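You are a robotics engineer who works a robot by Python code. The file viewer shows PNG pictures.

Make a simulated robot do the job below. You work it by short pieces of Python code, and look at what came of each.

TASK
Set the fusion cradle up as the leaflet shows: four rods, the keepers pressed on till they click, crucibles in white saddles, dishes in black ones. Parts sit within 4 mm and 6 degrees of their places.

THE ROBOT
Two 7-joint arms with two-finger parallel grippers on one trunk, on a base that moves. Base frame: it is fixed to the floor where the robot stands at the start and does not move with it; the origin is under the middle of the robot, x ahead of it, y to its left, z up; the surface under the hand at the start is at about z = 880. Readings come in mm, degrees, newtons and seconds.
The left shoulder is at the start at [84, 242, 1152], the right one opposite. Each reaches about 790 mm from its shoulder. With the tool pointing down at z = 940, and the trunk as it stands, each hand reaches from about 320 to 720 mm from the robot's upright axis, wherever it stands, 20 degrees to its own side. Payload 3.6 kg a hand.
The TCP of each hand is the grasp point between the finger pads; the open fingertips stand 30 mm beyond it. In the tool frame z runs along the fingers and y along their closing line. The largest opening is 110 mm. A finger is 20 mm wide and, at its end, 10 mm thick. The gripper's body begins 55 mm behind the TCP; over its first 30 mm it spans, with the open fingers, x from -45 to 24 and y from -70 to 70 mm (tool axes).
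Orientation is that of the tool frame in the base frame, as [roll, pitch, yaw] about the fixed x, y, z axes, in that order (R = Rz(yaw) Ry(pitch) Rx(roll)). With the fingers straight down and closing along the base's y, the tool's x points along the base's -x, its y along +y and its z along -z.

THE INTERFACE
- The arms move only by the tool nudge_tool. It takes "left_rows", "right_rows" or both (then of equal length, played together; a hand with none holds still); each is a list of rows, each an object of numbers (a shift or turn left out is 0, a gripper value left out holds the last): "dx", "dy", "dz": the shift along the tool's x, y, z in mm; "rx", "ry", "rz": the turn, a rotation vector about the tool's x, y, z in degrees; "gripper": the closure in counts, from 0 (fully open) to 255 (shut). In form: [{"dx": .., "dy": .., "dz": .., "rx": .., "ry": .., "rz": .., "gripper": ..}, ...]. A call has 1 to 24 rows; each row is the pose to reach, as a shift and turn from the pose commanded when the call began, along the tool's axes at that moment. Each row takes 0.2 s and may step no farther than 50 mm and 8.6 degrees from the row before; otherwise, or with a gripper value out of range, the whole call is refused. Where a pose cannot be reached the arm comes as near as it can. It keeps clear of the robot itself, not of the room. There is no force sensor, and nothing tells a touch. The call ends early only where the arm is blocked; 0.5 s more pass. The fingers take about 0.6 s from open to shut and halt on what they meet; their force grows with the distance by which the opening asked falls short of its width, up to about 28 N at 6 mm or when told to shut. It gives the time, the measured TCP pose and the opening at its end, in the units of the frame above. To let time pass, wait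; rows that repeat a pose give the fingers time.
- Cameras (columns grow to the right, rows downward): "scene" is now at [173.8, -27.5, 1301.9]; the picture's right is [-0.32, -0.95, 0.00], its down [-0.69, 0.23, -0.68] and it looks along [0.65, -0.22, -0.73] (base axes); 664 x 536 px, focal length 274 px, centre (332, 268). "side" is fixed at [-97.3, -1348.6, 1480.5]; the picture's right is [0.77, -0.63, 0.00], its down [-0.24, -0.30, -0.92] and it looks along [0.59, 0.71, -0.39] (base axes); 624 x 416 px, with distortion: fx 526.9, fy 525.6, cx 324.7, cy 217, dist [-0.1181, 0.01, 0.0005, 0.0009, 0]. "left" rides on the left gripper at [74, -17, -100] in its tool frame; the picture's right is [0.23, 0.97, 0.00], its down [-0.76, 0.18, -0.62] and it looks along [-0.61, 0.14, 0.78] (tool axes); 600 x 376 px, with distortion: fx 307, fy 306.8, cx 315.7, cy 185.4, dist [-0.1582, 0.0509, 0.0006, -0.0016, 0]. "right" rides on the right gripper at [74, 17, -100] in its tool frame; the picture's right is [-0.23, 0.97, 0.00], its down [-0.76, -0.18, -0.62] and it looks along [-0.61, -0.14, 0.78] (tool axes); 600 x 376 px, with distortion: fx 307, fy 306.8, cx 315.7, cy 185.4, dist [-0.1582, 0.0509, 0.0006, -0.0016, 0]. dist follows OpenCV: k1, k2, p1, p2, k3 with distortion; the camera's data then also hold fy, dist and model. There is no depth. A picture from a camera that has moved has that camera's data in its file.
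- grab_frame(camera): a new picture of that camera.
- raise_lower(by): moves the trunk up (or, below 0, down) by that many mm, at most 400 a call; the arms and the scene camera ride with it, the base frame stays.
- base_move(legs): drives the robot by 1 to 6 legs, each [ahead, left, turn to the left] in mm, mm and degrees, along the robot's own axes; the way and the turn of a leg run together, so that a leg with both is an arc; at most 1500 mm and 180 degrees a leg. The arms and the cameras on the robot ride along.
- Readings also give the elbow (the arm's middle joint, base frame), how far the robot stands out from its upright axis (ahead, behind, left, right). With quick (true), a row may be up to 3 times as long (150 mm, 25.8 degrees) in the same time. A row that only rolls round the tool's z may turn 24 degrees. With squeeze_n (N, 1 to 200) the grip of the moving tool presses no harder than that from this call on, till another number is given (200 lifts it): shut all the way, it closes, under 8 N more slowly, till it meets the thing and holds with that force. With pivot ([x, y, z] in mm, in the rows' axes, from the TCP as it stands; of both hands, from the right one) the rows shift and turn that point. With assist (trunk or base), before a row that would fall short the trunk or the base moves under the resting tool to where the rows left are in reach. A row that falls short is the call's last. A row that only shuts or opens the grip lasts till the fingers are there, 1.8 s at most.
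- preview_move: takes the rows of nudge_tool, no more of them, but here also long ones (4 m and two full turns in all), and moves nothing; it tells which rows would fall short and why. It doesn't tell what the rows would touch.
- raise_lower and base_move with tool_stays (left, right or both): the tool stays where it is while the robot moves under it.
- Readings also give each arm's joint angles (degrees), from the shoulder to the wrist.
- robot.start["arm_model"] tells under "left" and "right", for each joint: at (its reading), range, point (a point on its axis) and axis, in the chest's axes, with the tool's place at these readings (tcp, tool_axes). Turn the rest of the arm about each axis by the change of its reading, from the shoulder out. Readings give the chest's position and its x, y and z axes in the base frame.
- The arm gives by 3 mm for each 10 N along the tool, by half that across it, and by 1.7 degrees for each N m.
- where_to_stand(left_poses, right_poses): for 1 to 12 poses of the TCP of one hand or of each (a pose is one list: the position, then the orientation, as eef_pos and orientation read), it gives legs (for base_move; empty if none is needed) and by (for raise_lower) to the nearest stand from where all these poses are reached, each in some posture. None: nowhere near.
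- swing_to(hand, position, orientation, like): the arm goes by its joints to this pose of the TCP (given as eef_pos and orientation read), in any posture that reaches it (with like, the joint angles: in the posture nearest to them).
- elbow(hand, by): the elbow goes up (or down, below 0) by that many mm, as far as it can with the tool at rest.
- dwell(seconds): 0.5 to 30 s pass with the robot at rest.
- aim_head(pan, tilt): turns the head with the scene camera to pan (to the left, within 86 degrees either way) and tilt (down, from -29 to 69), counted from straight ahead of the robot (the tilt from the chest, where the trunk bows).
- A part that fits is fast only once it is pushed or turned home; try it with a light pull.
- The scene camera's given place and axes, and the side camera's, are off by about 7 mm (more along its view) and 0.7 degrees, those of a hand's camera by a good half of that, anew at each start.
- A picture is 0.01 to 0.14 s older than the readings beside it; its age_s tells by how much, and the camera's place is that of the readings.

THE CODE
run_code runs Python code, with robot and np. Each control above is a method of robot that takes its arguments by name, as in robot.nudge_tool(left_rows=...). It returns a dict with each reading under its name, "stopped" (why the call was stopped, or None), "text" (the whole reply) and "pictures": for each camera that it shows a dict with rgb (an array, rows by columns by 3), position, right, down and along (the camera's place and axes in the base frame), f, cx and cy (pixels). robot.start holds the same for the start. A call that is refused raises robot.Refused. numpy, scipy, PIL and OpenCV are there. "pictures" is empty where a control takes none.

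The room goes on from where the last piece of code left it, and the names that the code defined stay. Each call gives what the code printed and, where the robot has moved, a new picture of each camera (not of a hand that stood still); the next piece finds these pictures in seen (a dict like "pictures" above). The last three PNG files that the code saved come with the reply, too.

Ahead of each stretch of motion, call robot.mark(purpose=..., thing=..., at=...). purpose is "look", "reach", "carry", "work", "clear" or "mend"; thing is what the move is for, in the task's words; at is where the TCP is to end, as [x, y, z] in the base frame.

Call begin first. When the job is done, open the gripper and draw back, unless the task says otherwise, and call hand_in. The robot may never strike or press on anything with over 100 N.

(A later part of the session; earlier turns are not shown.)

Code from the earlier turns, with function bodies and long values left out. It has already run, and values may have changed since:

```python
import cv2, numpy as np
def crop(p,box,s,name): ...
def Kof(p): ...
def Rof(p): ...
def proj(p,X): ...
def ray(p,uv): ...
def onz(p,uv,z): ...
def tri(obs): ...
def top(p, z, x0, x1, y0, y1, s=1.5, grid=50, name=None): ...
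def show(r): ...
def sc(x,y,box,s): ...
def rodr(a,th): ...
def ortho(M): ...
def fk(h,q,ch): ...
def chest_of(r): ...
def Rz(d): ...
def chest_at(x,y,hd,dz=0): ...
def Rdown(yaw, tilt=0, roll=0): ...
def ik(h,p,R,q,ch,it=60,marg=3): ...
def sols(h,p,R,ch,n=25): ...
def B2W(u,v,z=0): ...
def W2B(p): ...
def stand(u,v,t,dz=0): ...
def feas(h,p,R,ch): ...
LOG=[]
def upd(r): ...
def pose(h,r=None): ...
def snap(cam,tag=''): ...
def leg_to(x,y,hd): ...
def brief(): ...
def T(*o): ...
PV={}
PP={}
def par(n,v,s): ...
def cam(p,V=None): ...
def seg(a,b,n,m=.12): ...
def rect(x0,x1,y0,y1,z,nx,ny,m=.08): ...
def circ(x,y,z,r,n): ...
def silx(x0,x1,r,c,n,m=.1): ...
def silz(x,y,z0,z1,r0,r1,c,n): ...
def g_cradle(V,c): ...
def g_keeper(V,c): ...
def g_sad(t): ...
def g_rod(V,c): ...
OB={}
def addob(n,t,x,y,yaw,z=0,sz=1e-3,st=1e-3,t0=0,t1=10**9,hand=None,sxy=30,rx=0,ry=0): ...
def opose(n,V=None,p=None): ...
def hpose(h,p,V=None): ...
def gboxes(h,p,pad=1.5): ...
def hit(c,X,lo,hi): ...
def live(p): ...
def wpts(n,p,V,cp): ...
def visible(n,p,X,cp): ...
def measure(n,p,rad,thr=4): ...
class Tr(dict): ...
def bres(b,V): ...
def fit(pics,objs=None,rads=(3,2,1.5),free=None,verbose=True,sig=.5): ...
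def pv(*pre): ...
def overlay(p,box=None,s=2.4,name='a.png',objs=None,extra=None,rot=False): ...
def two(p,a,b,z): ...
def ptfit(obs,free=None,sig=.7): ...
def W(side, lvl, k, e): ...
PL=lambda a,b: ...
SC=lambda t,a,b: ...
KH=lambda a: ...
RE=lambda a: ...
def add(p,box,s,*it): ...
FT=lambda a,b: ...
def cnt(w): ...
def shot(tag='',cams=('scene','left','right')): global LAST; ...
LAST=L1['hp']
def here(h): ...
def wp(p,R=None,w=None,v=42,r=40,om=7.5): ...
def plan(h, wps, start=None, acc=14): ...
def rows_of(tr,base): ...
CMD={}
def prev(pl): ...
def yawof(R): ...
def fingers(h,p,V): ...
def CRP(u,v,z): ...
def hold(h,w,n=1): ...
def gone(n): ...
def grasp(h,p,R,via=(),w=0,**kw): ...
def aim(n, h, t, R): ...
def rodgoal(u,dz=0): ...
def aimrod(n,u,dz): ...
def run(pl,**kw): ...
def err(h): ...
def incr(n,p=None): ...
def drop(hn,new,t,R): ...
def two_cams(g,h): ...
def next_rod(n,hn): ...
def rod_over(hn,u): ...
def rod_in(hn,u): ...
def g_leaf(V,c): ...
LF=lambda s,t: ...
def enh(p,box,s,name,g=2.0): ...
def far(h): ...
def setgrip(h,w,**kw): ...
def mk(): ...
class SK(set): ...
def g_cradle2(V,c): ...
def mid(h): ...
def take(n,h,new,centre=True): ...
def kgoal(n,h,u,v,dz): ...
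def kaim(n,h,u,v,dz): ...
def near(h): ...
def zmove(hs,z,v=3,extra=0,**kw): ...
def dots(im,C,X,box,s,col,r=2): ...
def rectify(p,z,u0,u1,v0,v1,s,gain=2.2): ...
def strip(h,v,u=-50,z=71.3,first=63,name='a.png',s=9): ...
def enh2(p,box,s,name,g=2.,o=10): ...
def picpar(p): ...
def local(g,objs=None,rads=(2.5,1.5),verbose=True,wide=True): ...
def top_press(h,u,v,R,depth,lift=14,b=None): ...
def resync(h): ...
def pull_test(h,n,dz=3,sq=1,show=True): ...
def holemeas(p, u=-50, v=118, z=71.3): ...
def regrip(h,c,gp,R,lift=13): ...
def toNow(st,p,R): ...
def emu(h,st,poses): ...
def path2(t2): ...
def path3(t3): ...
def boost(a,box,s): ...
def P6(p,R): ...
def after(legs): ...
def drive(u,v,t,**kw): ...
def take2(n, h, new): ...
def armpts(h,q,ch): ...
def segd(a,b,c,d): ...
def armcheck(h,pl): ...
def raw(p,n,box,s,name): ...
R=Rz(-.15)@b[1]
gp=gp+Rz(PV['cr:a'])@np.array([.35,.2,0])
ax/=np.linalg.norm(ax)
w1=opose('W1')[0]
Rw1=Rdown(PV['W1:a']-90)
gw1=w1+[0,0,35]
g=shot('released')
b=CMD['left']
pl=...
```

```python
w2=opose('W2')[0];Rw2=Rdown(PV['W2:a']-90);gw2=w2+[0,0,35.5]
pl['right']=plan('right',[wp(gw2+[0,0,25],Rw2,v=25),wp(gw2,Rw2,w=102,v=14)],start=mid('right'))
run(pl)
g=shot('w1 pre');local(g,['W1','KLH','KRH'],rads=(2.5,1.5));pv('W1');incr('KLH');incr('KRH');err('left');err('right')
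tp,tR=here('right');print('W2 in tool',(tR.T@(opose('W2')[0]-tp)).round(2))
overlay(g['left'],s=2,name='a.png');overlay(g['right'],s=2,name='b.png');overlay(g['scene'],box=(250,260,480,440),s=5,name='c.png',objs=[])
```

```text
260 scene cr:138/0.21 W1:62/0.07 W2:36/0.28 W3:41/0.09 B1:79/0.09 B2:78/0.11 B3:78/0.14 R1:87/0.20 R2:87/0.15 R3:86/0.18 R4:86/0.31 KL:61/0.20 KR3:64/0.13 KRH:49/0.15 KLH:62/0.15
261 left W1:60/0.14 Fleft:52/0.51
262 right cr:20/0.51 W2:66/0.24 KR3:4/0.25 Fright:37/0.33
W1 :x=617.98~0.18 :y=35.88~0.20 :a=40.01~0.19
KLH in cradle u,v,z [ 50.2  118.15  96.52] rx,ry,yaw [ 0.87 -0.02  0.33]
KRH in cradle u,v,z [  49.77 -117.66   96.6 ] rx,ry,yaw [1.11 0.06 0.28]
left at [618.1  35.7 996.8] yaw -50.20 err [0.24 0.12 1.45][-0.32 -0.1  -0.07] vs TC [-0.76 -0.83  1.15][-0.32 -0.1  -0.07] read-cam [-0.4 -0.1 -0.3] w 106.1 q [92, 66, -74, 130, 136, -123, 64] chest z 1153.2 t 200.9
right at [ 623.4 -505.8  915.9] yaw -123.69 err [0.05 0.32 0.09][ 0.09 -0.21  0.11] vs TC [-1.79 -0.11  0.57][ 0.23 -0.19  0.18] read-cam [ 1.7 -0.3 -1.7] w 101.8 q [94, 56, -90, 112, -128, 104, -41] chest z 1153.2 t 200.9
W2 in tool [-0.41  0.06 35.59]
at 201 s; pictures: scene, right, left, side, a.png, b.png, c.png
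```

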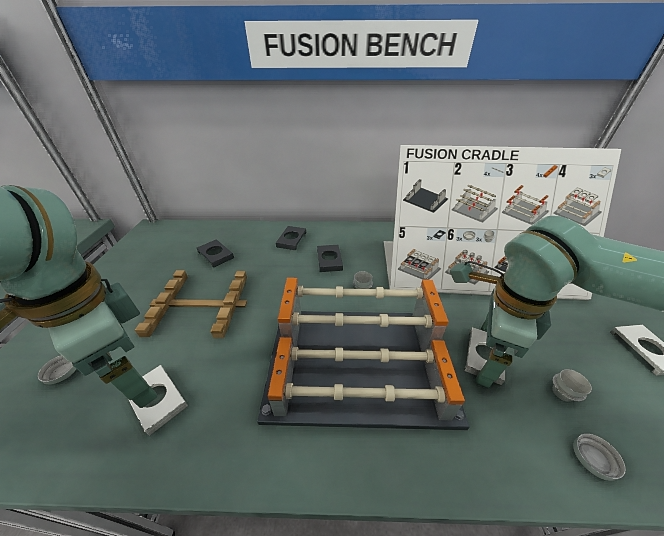

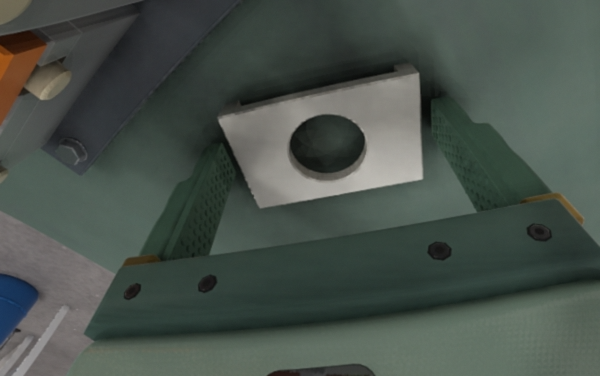

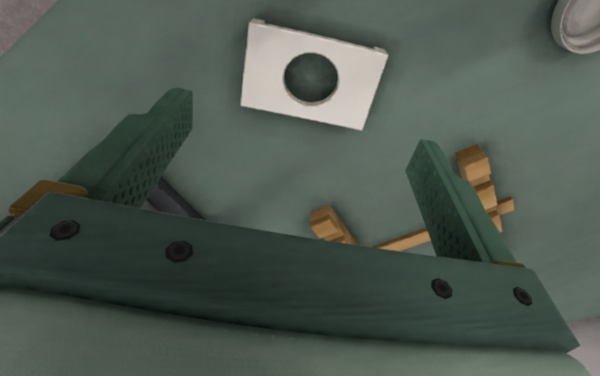

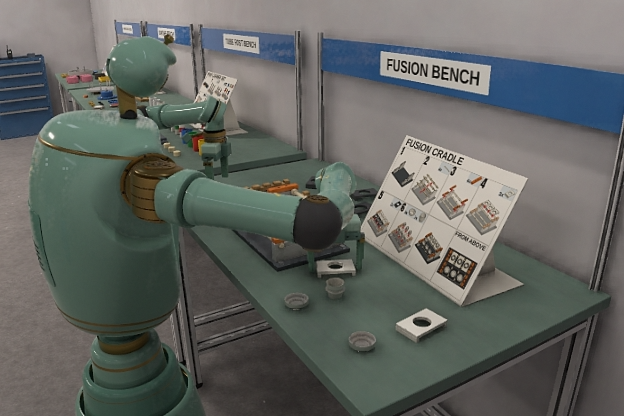

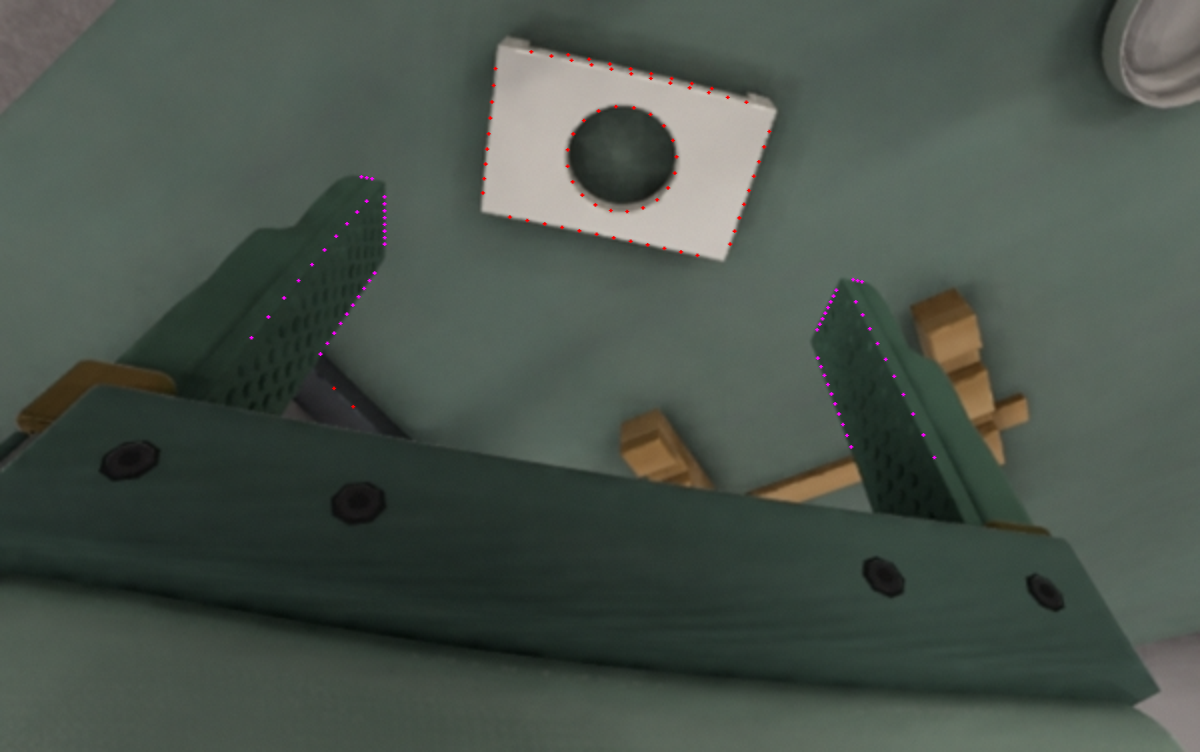

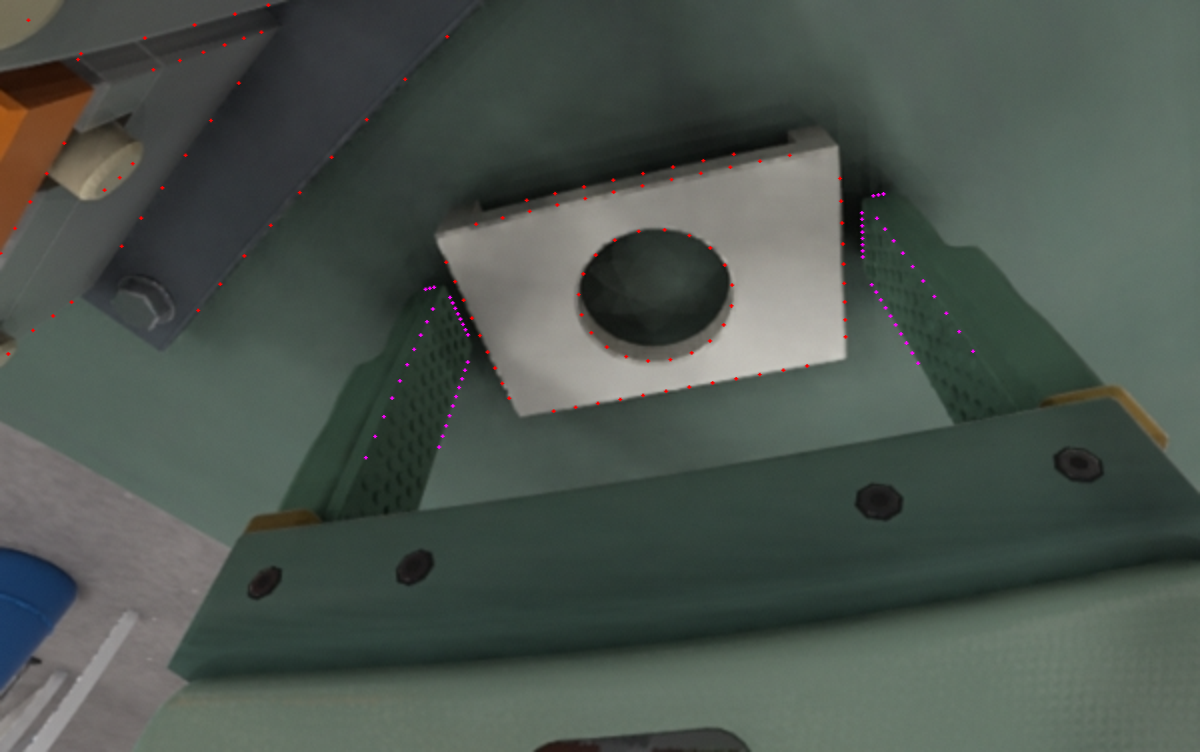

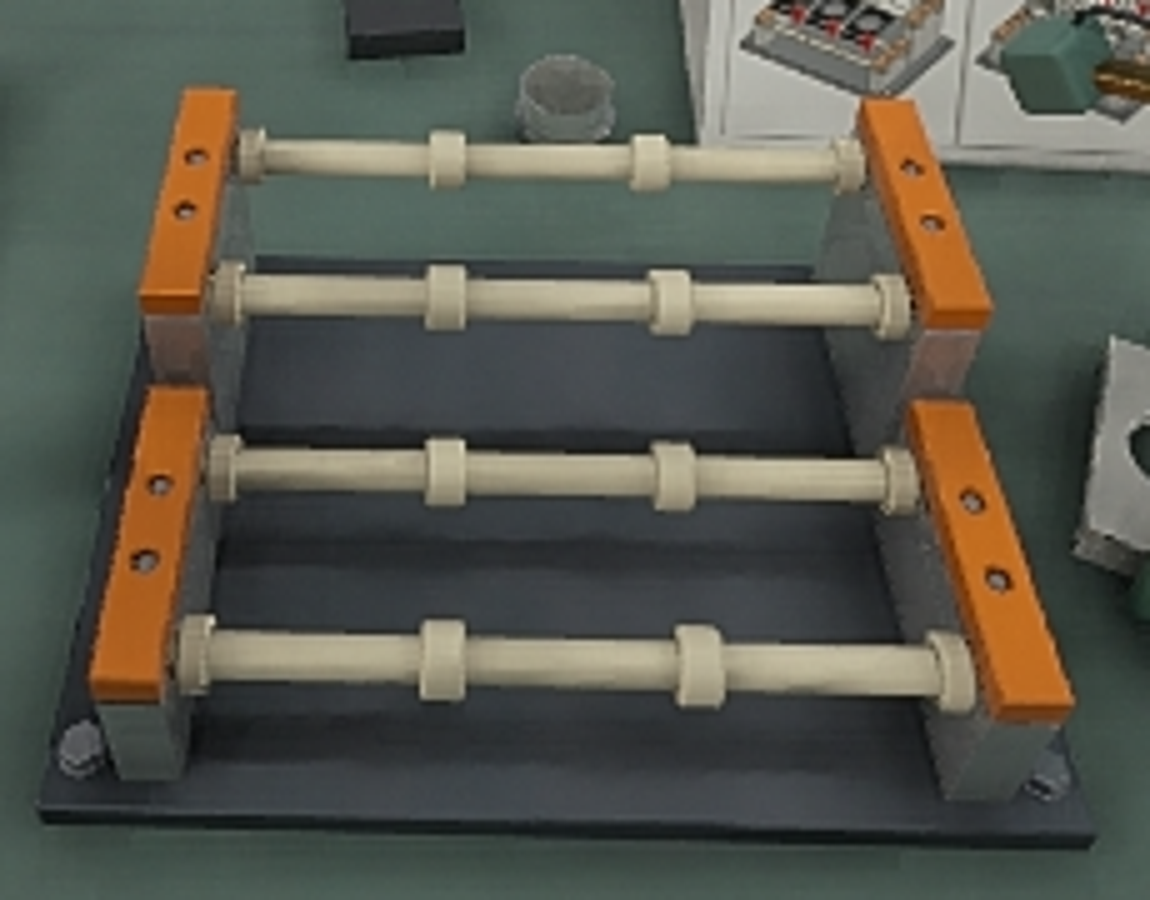

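```python
w1=opose('W1')[0];Rw1=Rdown(PV['W1:a']-90);gw1=w1+[0,0,35.5]
b=CMD['right']
pl={'left':plan('left',[wp(gw1+[0,0,25],Rw1,v=25),wp(gw1,Rw1,w=102,v=14)],start=mid('left')),'right':([(b[0],b[1],255)],b)}
run(pl,squeeze_n=200)
g=shot('w2 grip');take('W2','right','hW2');OB['W2']['t1']=g['scene']['id']-1
local(g,['hW2'],rads=(2.5,1.5));pv('hW2');err('left');err('right')
tp,tR=here('left');print('W1 in tool',(tR.T@(opose('W1')[0]-tp)).round(2))
for n in('R1','R2','R3','R4'): incr(n)
overlay(g['right'],s=2,name='b.png')
```

```text
263 scene cr:138/0.21 W1:25/0.11 W3:42/0.10 B1:77/0.11 B2:78/0.13 B3:78/0.15 R1:87/0.20 R2:88/0.15 R3:88/0.19 R4:88/0.30 KL:61/0.19 KR3:64/0.18 KRH:49/0.16 KLH:61/0.15 hW2:12/0.28
264 left W1:70/0.22 Fleft:47/0.30
265 right cr:22/0.30 KR3:4/0.04 hW2:18/0.16 Fright:21/0.17
hW2 :x=0.66~0.34 :y=0.04~0.21 :z=-35.75~0.42 :a=-0.20~0.65 :rx=0.07~0.70 :ry=-1.08~0.57
left at [617.   36.4 916.3] yaw -50.18 err [-0.94  0.5   0.51][ 0.41  0.11 -0.19] vs TC [-1.68 -0.84  0.93][ 0.09  0.01 -0.25] read-cam [-1.2  0.  -1. ] w 101.8 q [76, 65, -72, 130, 117, -114, 57] chest z 1154.5 t 203.1
right at [ 623.7 -505.9  915.9] yaw -123.70 err [0.38 0.22 0.11][ 0.05 -0.21  0.09] vs TC [-1.47 -0.21  0.59][ 0.19 -0.19  0.16] read-cam [ 1.4 -0.1 -1.8] w 87.9 q [93, 56, -90, 111, -128, 104, -41] chest z 1154.5 t 203.1
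W1 in tool [-1.22  0.29 36.  ]
R1 in cradle u,v,z [-79.32  -0.54  53.63] rx,ry,yaw [ 0.000e+00 -7.000e-02  8.993e+01]
R2 in cradle u,v,z [-20.43  -0.69  53.77] rx,ry,yaw [ 0.    0.   90.01]
R3 in cradle u,v,z [19.45 -0.34 88.86] rx,ry,yaw [-0.000e+00 -9.000e-02  9.001e+01]
R4 in cradle u,v,z [81.05 -0.22 88.4 ] rx,ry,yaw [ 0.    0.14 90.15]
at 203 s; pictures: scene, right, left, side, b.png
```

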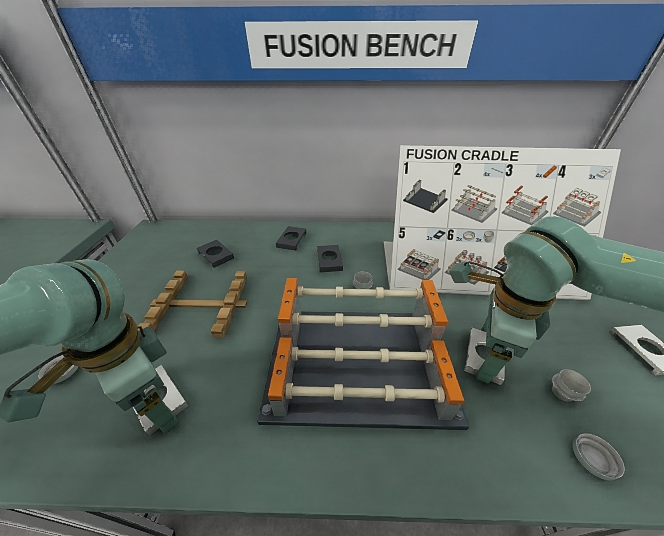

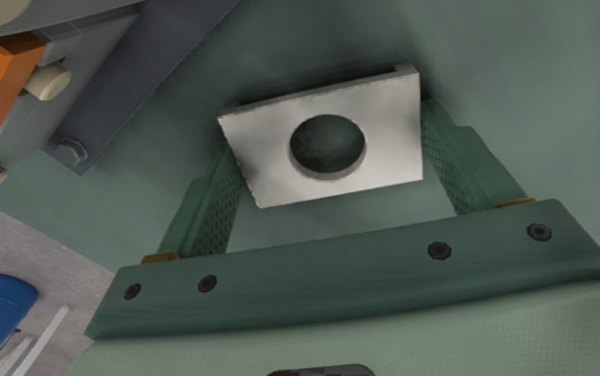

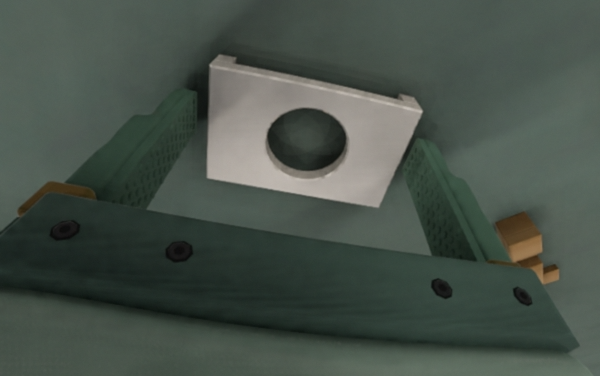

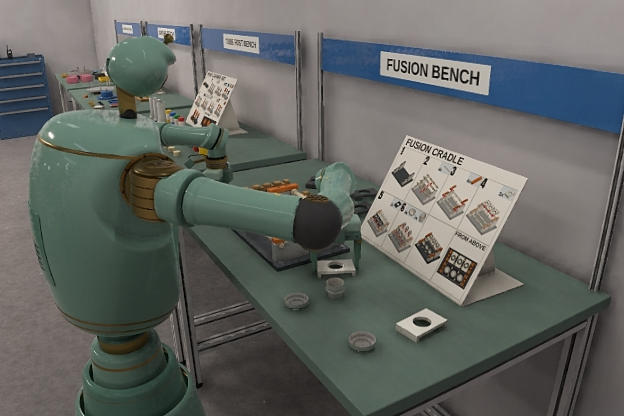

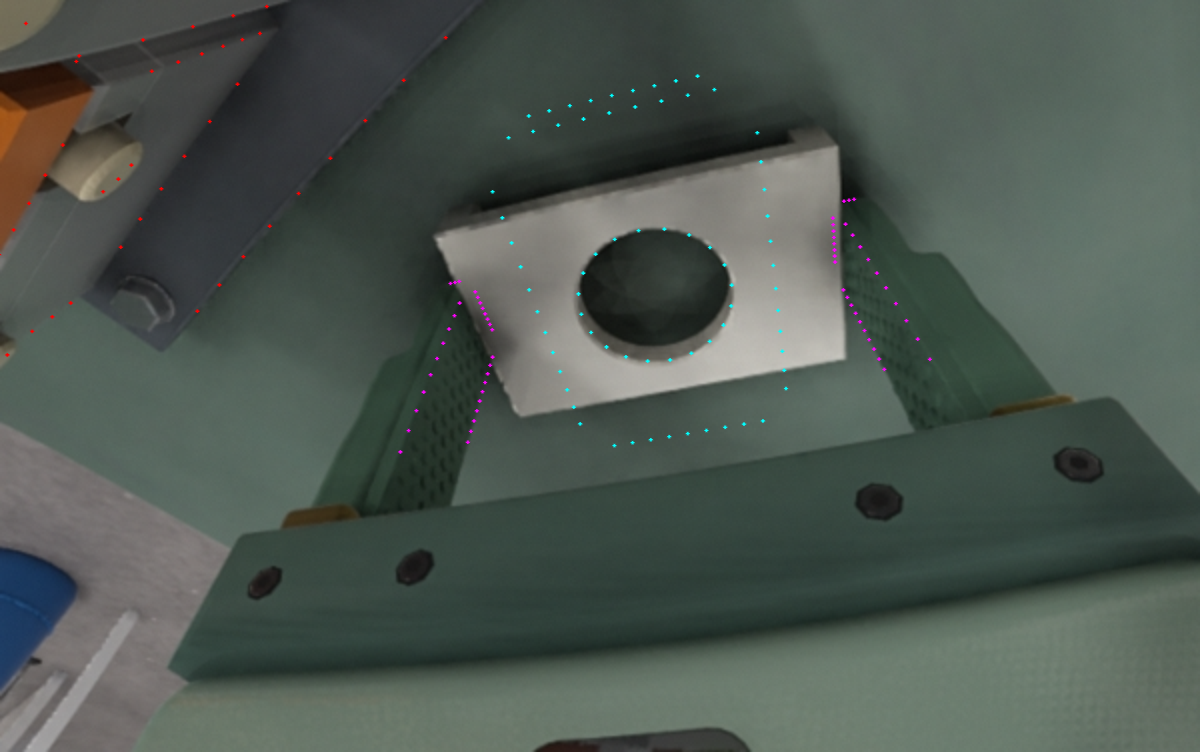

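```python
take('W2','right','hW2',centre=False)
local(two_cams(g,'right'),['hW2'],rads=(2.5,1.5),wide=False);pv('hW2')
print({k:round(v,2) for k,v in PV.items() if k[:3] in('ws.','bs.','rd.')})
def saim(n,h,u,v,dz=0):
    t=OB[n]['t'];oR=opose(n,PV,LAST[h])[1];R=Rz(PV['cr:a'])
    if oR[:,0]@R[:,0]<0: R=R@Rz(180)
    return aim(n,h,CRP(u,v,(53.7 if u<0 else 88.7)+6-(PV[t+'.h']-PV[t+'.t'])+dz),R)
t,R=saim('hW2','right',50.2,-.3);print(t.round(1),yawof(R))
robot.mark(purpose='carry',thing='white saddle',at=t.tolist())
b=CMD['right'];bl=CMD['left'];p0=b[0]
pl={'right':plan('right',[wp(p0+[0,0,135],v=38,r=50),wp(t+[0,0,52],R,r=28),wp(t+[0,0,20],R,v=18)],start=b),'left':([(bl[0]+[.9,-.5,0],bl[1],255)],bl)};prev(pl)
print([(np.round(Rz(-PV['cr:a'])@(p-CRP(0,0,0)))).astype(int).tolist() for p,_,_ in pl['right'][0]])
```

```text
263 scene cr:138/0.21 W1:25/0.12 W3:42/0.10 B1:77/0.11 B2:78/0.13 B3:78/0.14 R1:87/0.20 R2:88/0.15 R3:88/0.19 R4:88/0.31 KL:61/0.19 KR3:64/0.18 KRH:49/0.15 KLH:61/0.15 hW2:37/0.29
265 right cr:22/0.31 KR3:4/0.04 hW2:55/0.16 Fright:17/0.14
hW2 :x=0.68~0.16 :y=-0.02~0.08 :z=-35.90~0.21 :a=89.93~0.19 :rx=-0.51~0.24 :ry=0.32~0.31
{'ws.l': 44.0, 'ws.w': 28.0, 'ws.h': 15.0, 'ws.r': 18.0, 'ws.t': 7.0, 'ws.f': 6.0, 'bs.l': 44.0, 'bs.w': 28.0, 'bs.h': 15.0, 'bs.r': 20.0, 'bs.t': 7.0, 'bs.f': 6.0, 'rd.l': 130.0, 'rd.r': 5.9, 'rd.R': 9.5, 'rd.c1': 35.0, 'rd.w1': 5.5, 'rd.c2': 103.2, 'rd.w2': 3.9}
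[ 690.7 -293.5 1002.9] -98.61465629324994
rows {'right': 12, 'left': 1} | every row is in reach
[[16, -220, 46], [16, -220, 71], [16, -220, 107], [16, -217, 144], [21, -189, 169], [27, -148, 172], [33, -107, 173], [40, -65, 173], [46, -28, 174], [49, -6, 168], [50, 0, 151], [50, 0, 143]]
at 203 s; pictures: scene, side
```

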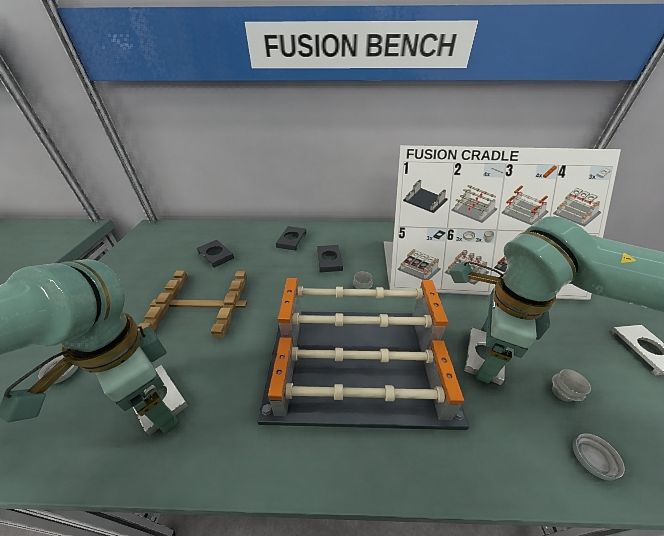

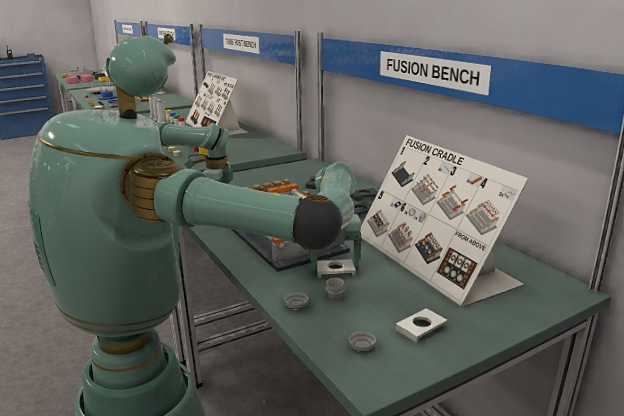

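```python
run(pl)
g=shot('w2 over');take('W1','left','hW1',centre=False);OB['W1']['t1']=g['scene']['id']-1
local(g,['hW2','hW1'],rads=(2.5,1.5));pv('hW2');pv('hW1');incr('hW2');err('left');err('right')
overlay(g['right'],s=2,name='b.png')
```

```text
266 scene cr:137/0.21 W3:47/0.12 B1:77/0.10 B2:7/0.13 B3:40/0.15 R1:87/0.19 R2:88/0.12 R3:70/0.20 R4:62/0.51 KL:63/0.20 KR3:64/0.16 KRH:64/0.24 KLH:59/0.24 hW2:40/0.12 hW1:28/0.12
267 left hW1:19/0.34 Fleft:30/0.36
268 right cr:5/0.74 R1:37/0.15 R2:42/0.19 R3:26/0.54 R4:22/0.44 KR3:7/0.26 hW2:56/0.26 Fright:33/0.19
hW2 :x=0.37~0.16 :y=-0.18~0.10 :z=-35.47~0.21 :a=89.82~0.21 :rx=-0.24~0.27 :ry=0.32~0.36
hW1 :x=-3.00~0.26 :y=0.15~0.11 :z=-36.93~0.27 :a=90.41~0.34 :rx=0.60~0.66 :ry=-0.51~0.57
hW2 in cradle u,v,z [ 51.02   1.01 106.42] rx,ry,yaw [ 0.19 -0.07 -0.13]
left at [620.9  33.2 917.4] yaw -50.19 err [ 2.07 -2.22  1.57][ 0.2   0.13 -0.2 ] vs TC [ 1.33 -3.55  2.  ][-0.12  0.03 -0.27] read-cam [-3.2  3.2 -2.2] w 87.8 q [76, 65, -72, 129, 117, -114, 57] chest z 1156.8 t 206.1
right at [ 691.8 -292.6 1022.2] yaw -98.63 err [ 1.08  0.9  -0.71][-0.08 -0.06 -0.02] vs TC [-1.    0.31  0.25][ 0.05 -0.04  0.06] read-cam [ 0.5  0.1 -0.9] w 87.9 q [106, 18, -88, 89, -122, 115, -55] chest z 1156.8 t 206.1
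at 206 s; pictures: scene, right, left, side, b.png
```

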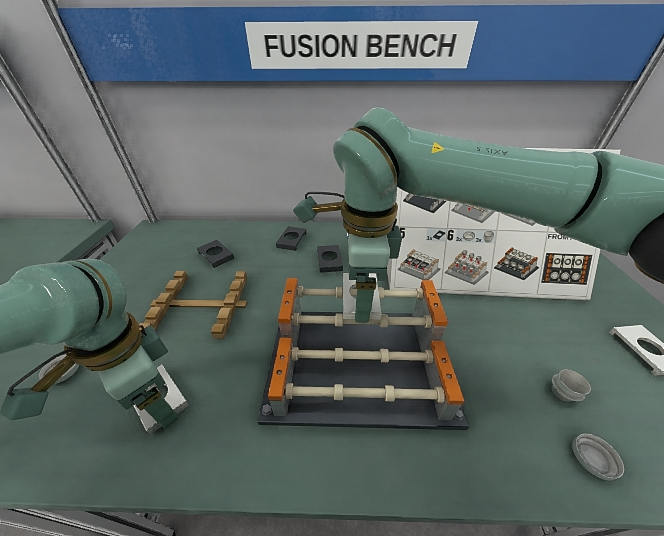

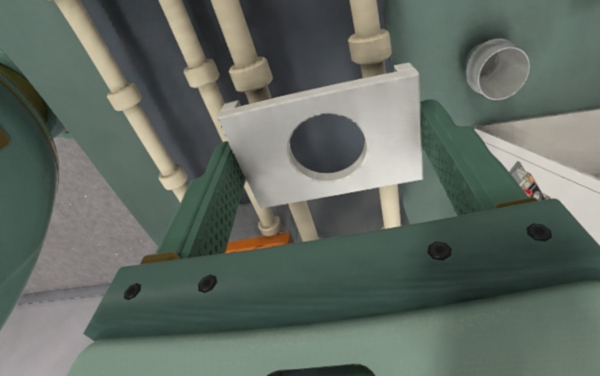

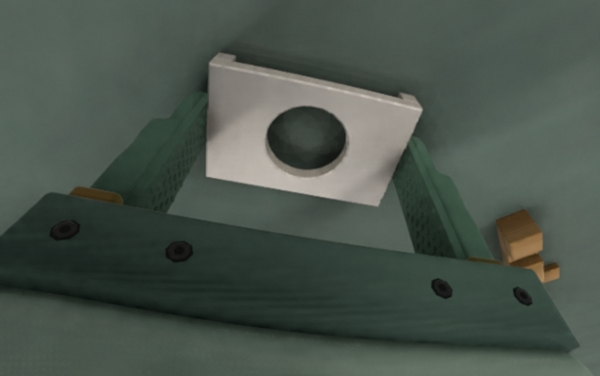

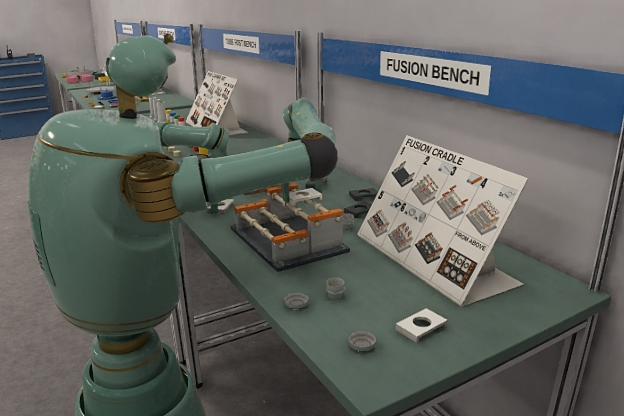

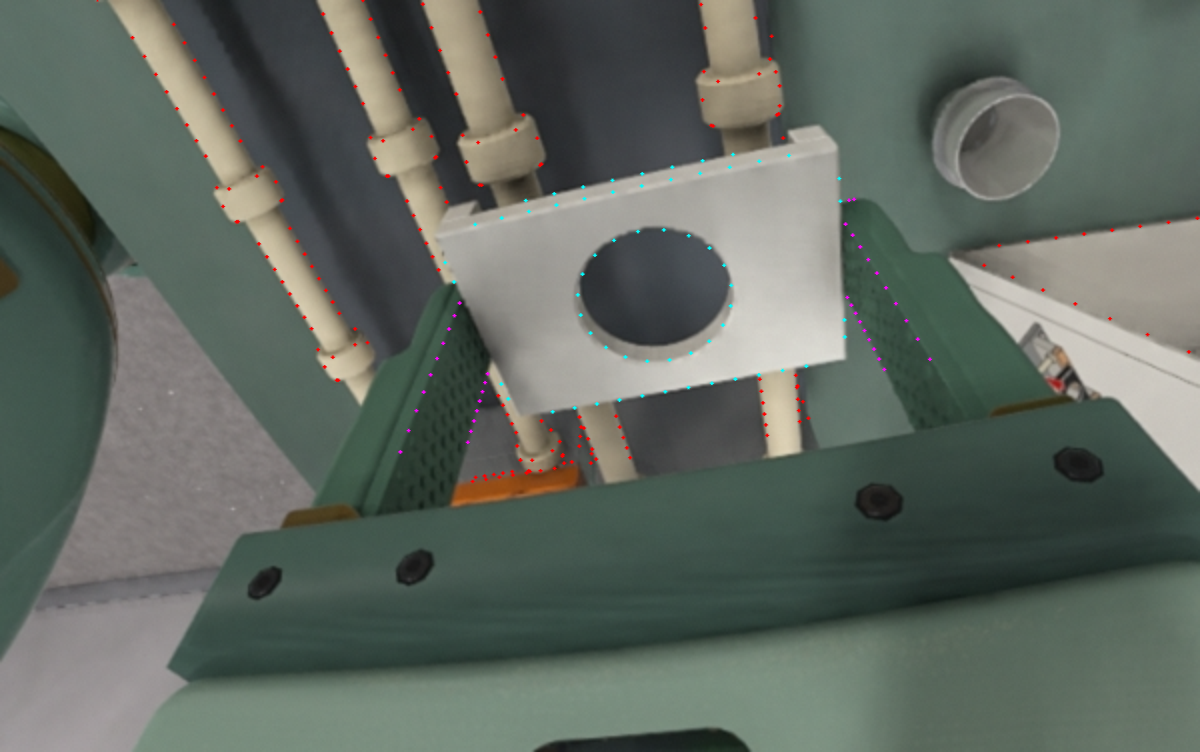

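```python
def refit_hand(n,h,p,x=None):
    fit([p],objs=[n,'F'+h],rads=(6,4,2.5,1.5),verbose=True,free=lambda k:k.startswith(n+':'))
    for k in'xyza': PP[n+':'+k]=(PV[n+':'+k],.5)
    pv(n)
PV['hW1:x']=0.5;PV['hW1:z']=-36;PP['hW1:x']=(.5,1.5);PP['hW1:z']=(-36,.7);refit_hand('hW1','left',g['left'])
b=CMD['right'];gp=b[0]+Rz(PV['cr:a'])@np.array([-.8,-1.3,86.7-106.42]);R=b[1];bl=CMD['left']
pl={'right':([(gp+[0,0,z],R,255) for z in(17,11,6,2.5,.2)],b),'left':plan('left',[wp(bl[0]+[0,0,90],v=35,r=50),wp(CRP(0,235,170),Rdown(-75))],start=bl)};prev(pl)
run(pl)
g=shot('w2 down');local(g,['hW2','hW1'],rads=(2.5,1.5),verbose=False);pv('hW2');incr('hW2');err('right');err('left')
overlay(g['right'],s=2,name='b.png')
```

```text
267 left hW1:60/0.18 Fleft:30/0.36
hW1 :x=0.54~0.15 :y=-0.10~0.08 :z=-36.08~0.20 :a=90.08~0.17 :rx=-0.61~0.24 :ry=0.18~0.33
rows {'right': 5, 'left': 9} | every row is in reach
hW2 :x=0.66~0.16 :y=-0.14~0.09 :z=-35.79~0.21 :a=89.71~0.19 :rx=-0.61~0.27 :ry=0.61~0.34
hW2 in cradle u,v,z [51.38 -1.77 86.72] rx,ry,yaw [-0.15  0.36 -0.29]
right at [ 691.8 -295.1 1002.9] yaw -98.69 err [ 2.09 -0.48 -0.56][-0.03  0.08 -0.08] vs TC [ 0.01 -1.03  0.4 ][0.1 0.1 0. ] read-cam [ 0.4  0.  -1. ] w 87.9 q [104, 18, -88, 90, -123, 113, -54] chest z 1156.8 t 208.1
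left at [ 676.8  -52.8 1050.1] yaw -75.17 err [ 0.09  0.91 -0.27][ 0.31  0.19 -0.17] vs TC [-0.99  0.25  0.75][-0.    0.09 -0.23] read-cam [-0.  -0.3  1. ] w 87.8 q [100, 44, -73, 111, 146, -134, 50] chest z 1156.8 t 208.1
at 208 s; pictures: scene, right, left, side, b.png
```

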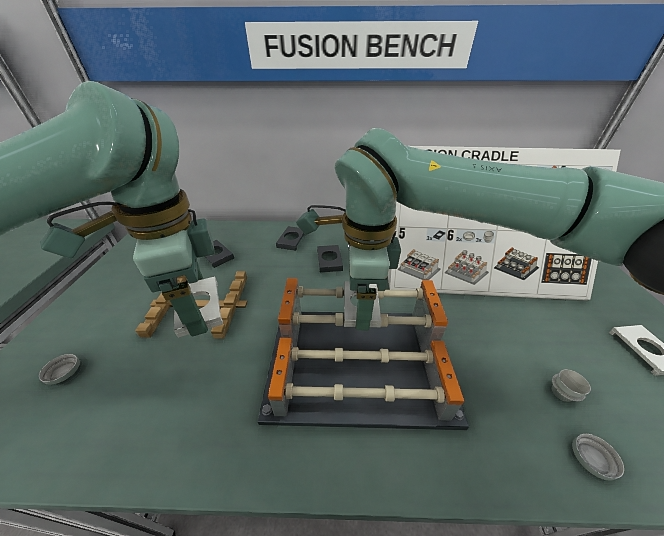

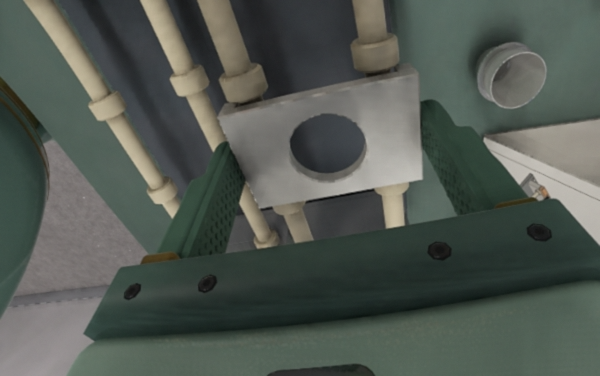

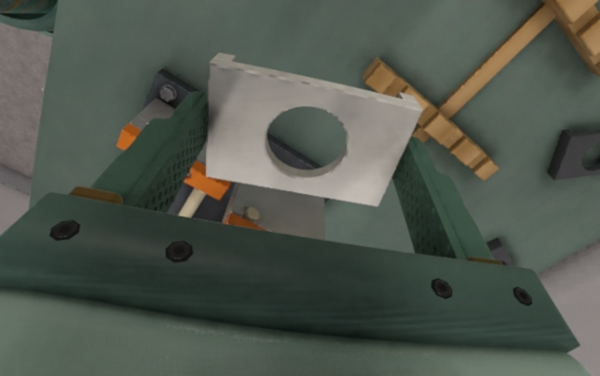

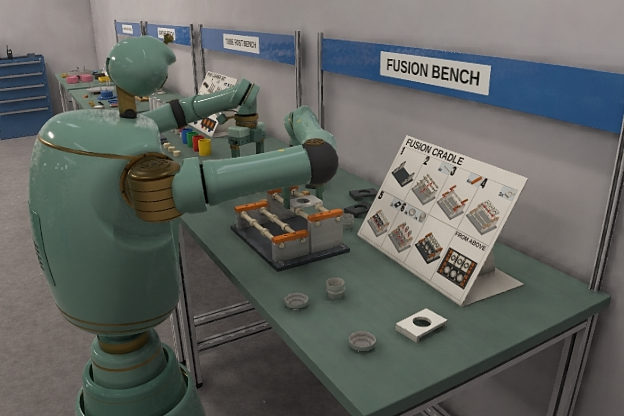

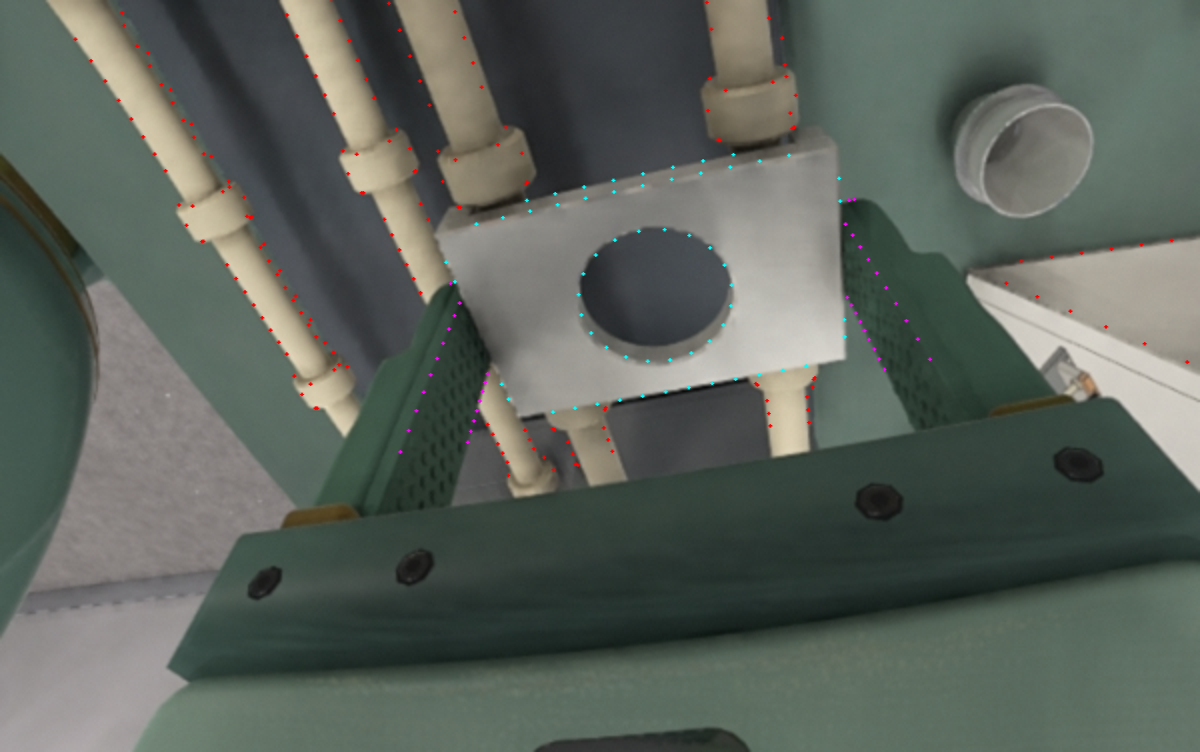

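```python
def loosen(p,s=1.5,a=.25):
    for i in range(6): PP['p%d.%d'%(p['id'],i)]=(0,s if i<3 else a)
def loc(g,objs,hs=('left','right'),verbose=False):
    q={c:p for c,p in g.items() if c=='scene' or c in hs}
    for c,p in q.items():
        if c!='scene': loosen(p,1.1,.2)
    return local(q,objs,rads=(3,2,1.5,1.5),verbose=verbose)
loc(g,['hW2','R3','R4'],['right'],True);incr('hW2');err('right');incr('R3');incr('R4')
overlay(g['right'],s=2,name='b.png');overlay(g['scene'],box=(320,270,410,340),s=12,name='a.png')
```

```text
269 scene cr:135/0.22 W3:47/0.11 B1:35/0.06 B2:12/0.11 B3:9/0.15 R1:87/0.20 R2:88/0.15 R3:67/0.18 R4:55/0.21 KL:59/0.19 KR3:63/0.15 KRH:64/0.22 KLH:64/0.19 hW2:39/0.42 hW1:38/0.36
271 right cr:12/0.17 R1:35/0.07 R2:37/0.18 R3:28/0.32 R4:22/0.25 hW2:53/0.25 Fright:27/0.22
hW2 in cradle u,v,z [51.32 -1.66 86.41] rx,ry,yaw [-0.05  0.58 -0.32]
right at [ 691.8 -295.1 1002.5] yaw -98.66 err [ 2.04 -0.44 -0.93][ 0.03  0.13 -0.04] vs TC [-0.04 -0.99  0.02][0.16 0.16 0.03] read-cam [ 0.4 -0.  -0.6] w 87.9 q [104, 18, -88, 90, -123, 113, -54] chest z 1156.8 t 208.1
R3 in cradle u,v,z [20.62 -0.26 88.53] rx,ry,yaw [ 0.000e+00 -2.000e-02  9.001e+01]
R4 in cradle u,v,z [80.53 -0.14 88.61] rx,ry,yaw [ 0.    0.61 89.96]
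at 208 s; pictures: b.png, a.png
```

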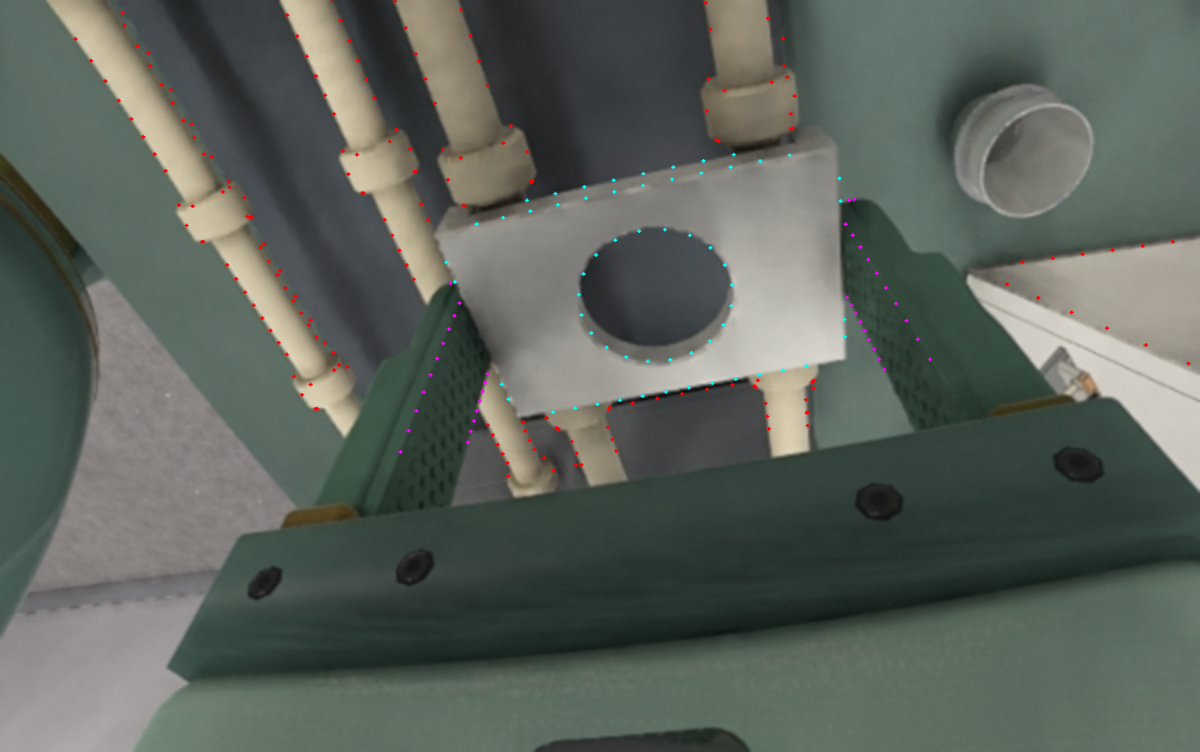

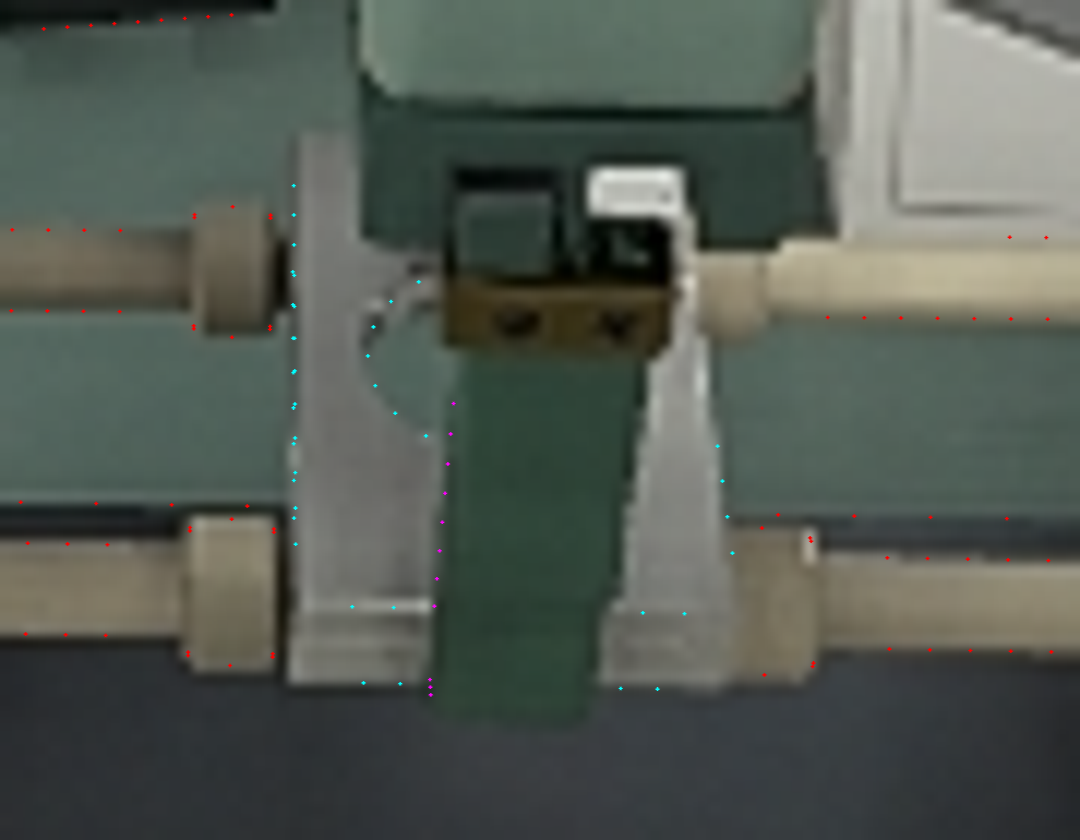

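```python
def cshift(u,v,z=0): return Rz(PV['cr:a'])@np.array([u,v,z],float)
b=CMD['right'];p=b[0]+cshift(-.9,1.0,-.2)
w3=opose('W3')[0];Rw3=Rdown(PV['W3:a']-90);gw3=w3+[0,0,35.5]
robot.mark(purpose='clear',thing='white saddle',at=(p+[0,0,50]).tolist())
run({'right':([(p,b[1],255),(p,b[1],255),(p,b[1],cnt(100))],b)})
drop('hW2','WM',CRP(50.3,-.5,86.7),Rz(PV['cr:a']))
t,R=saim('hW1','left',50.2,69.7)
robot.mark(purpose='carry',thing='white saddle',at=t.tolist())
b=CMD['right'];bl=far('left')
tl,_=plan('left',[wp(t+[0,0,50],R,r=28,v=36),wp(t+[0,0,18],R,v=18)],start=bl)
pl={'right':plan('right',[wp(b[0]+[0,0,50],v=30,r=28),wp(B2W(35,-400,1040),Rw3,w=106,r=80),wp(gw3+[0,0,75],Rw3)],start=far('right')),'left':([(bl[0],bl[1],255)]*3+tl,bl)};prev(pl)
run(pl)
g=shot('w1 over');loc(g,['hW1','WM','W3','R3','R4']);pv('hW1');incr('hW1');incr('WM');incr('R3');incr('R4');pv('W3');err('right');err('left')
overlay(g['left'],s=2,name='a.png');overlay(g['right'],s=2,name='b.png')
```

```text
rows {'right': 17, 'left': 12} | every row is in reach
hW1 :x=0.75~0.15 :y=-0.01~0.08 :z=-36.24~0.18 :a=90.09~0.17 :rx=-0.82~0.40 :ry=0.43~0.36
hW1 in cradle u,v,z [ 49.79  69.67 106.36] rx,ry,yaw [-0.46  0.57 -0.03]
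WM in cradle u,v,z [50.7   0.15 86.79] rx,ry,yaw [ 0.42 -0.21  0.16]
R3 in cradle u,v,z [21.55 -0.7  87.39] rx,ry,yaw [ 0.   -0.3  90.43]
R4 in cradle u,v,z [81.1   0.46 89.53] rx,ry,yaw [ 0.000e+00 -2.000e-02  9.009e+01]
W3 :x=597.11~0.38 :y=-796.61~0.53 :a=-1.79~0.25
right at [ 595.1 -797.1  988.5] yaw -92.00 err [-1.89 -0.58 -2.36][ 0.29  0.02 -0.16] vs TC [-3.09 -1.38 -1.46][ 0.29  0.02 -0.16] read-cam [ 2.2 -0.6 -0.7] w 105.7 q [114, 75, -103, 78, -123, 111, -130] chest z 1154.4 t 213.4
left at [ 701.2 -224.1 1022.9] yaw -98.81 err [-0.45  0.14  1.66][-0.09  0.18 -0.04] vs TC [-1.45 -0.81  1.36][-0.09  0.18 -0.04] read-cam [ 0.7  0.9 -1.2] w 87.8 q [96, 12, -72, 86, 135, -135, 32] chest z 1154.4 t 213.4
at 213 s; pictures: scene, right, left, side, a.png, b.png
```

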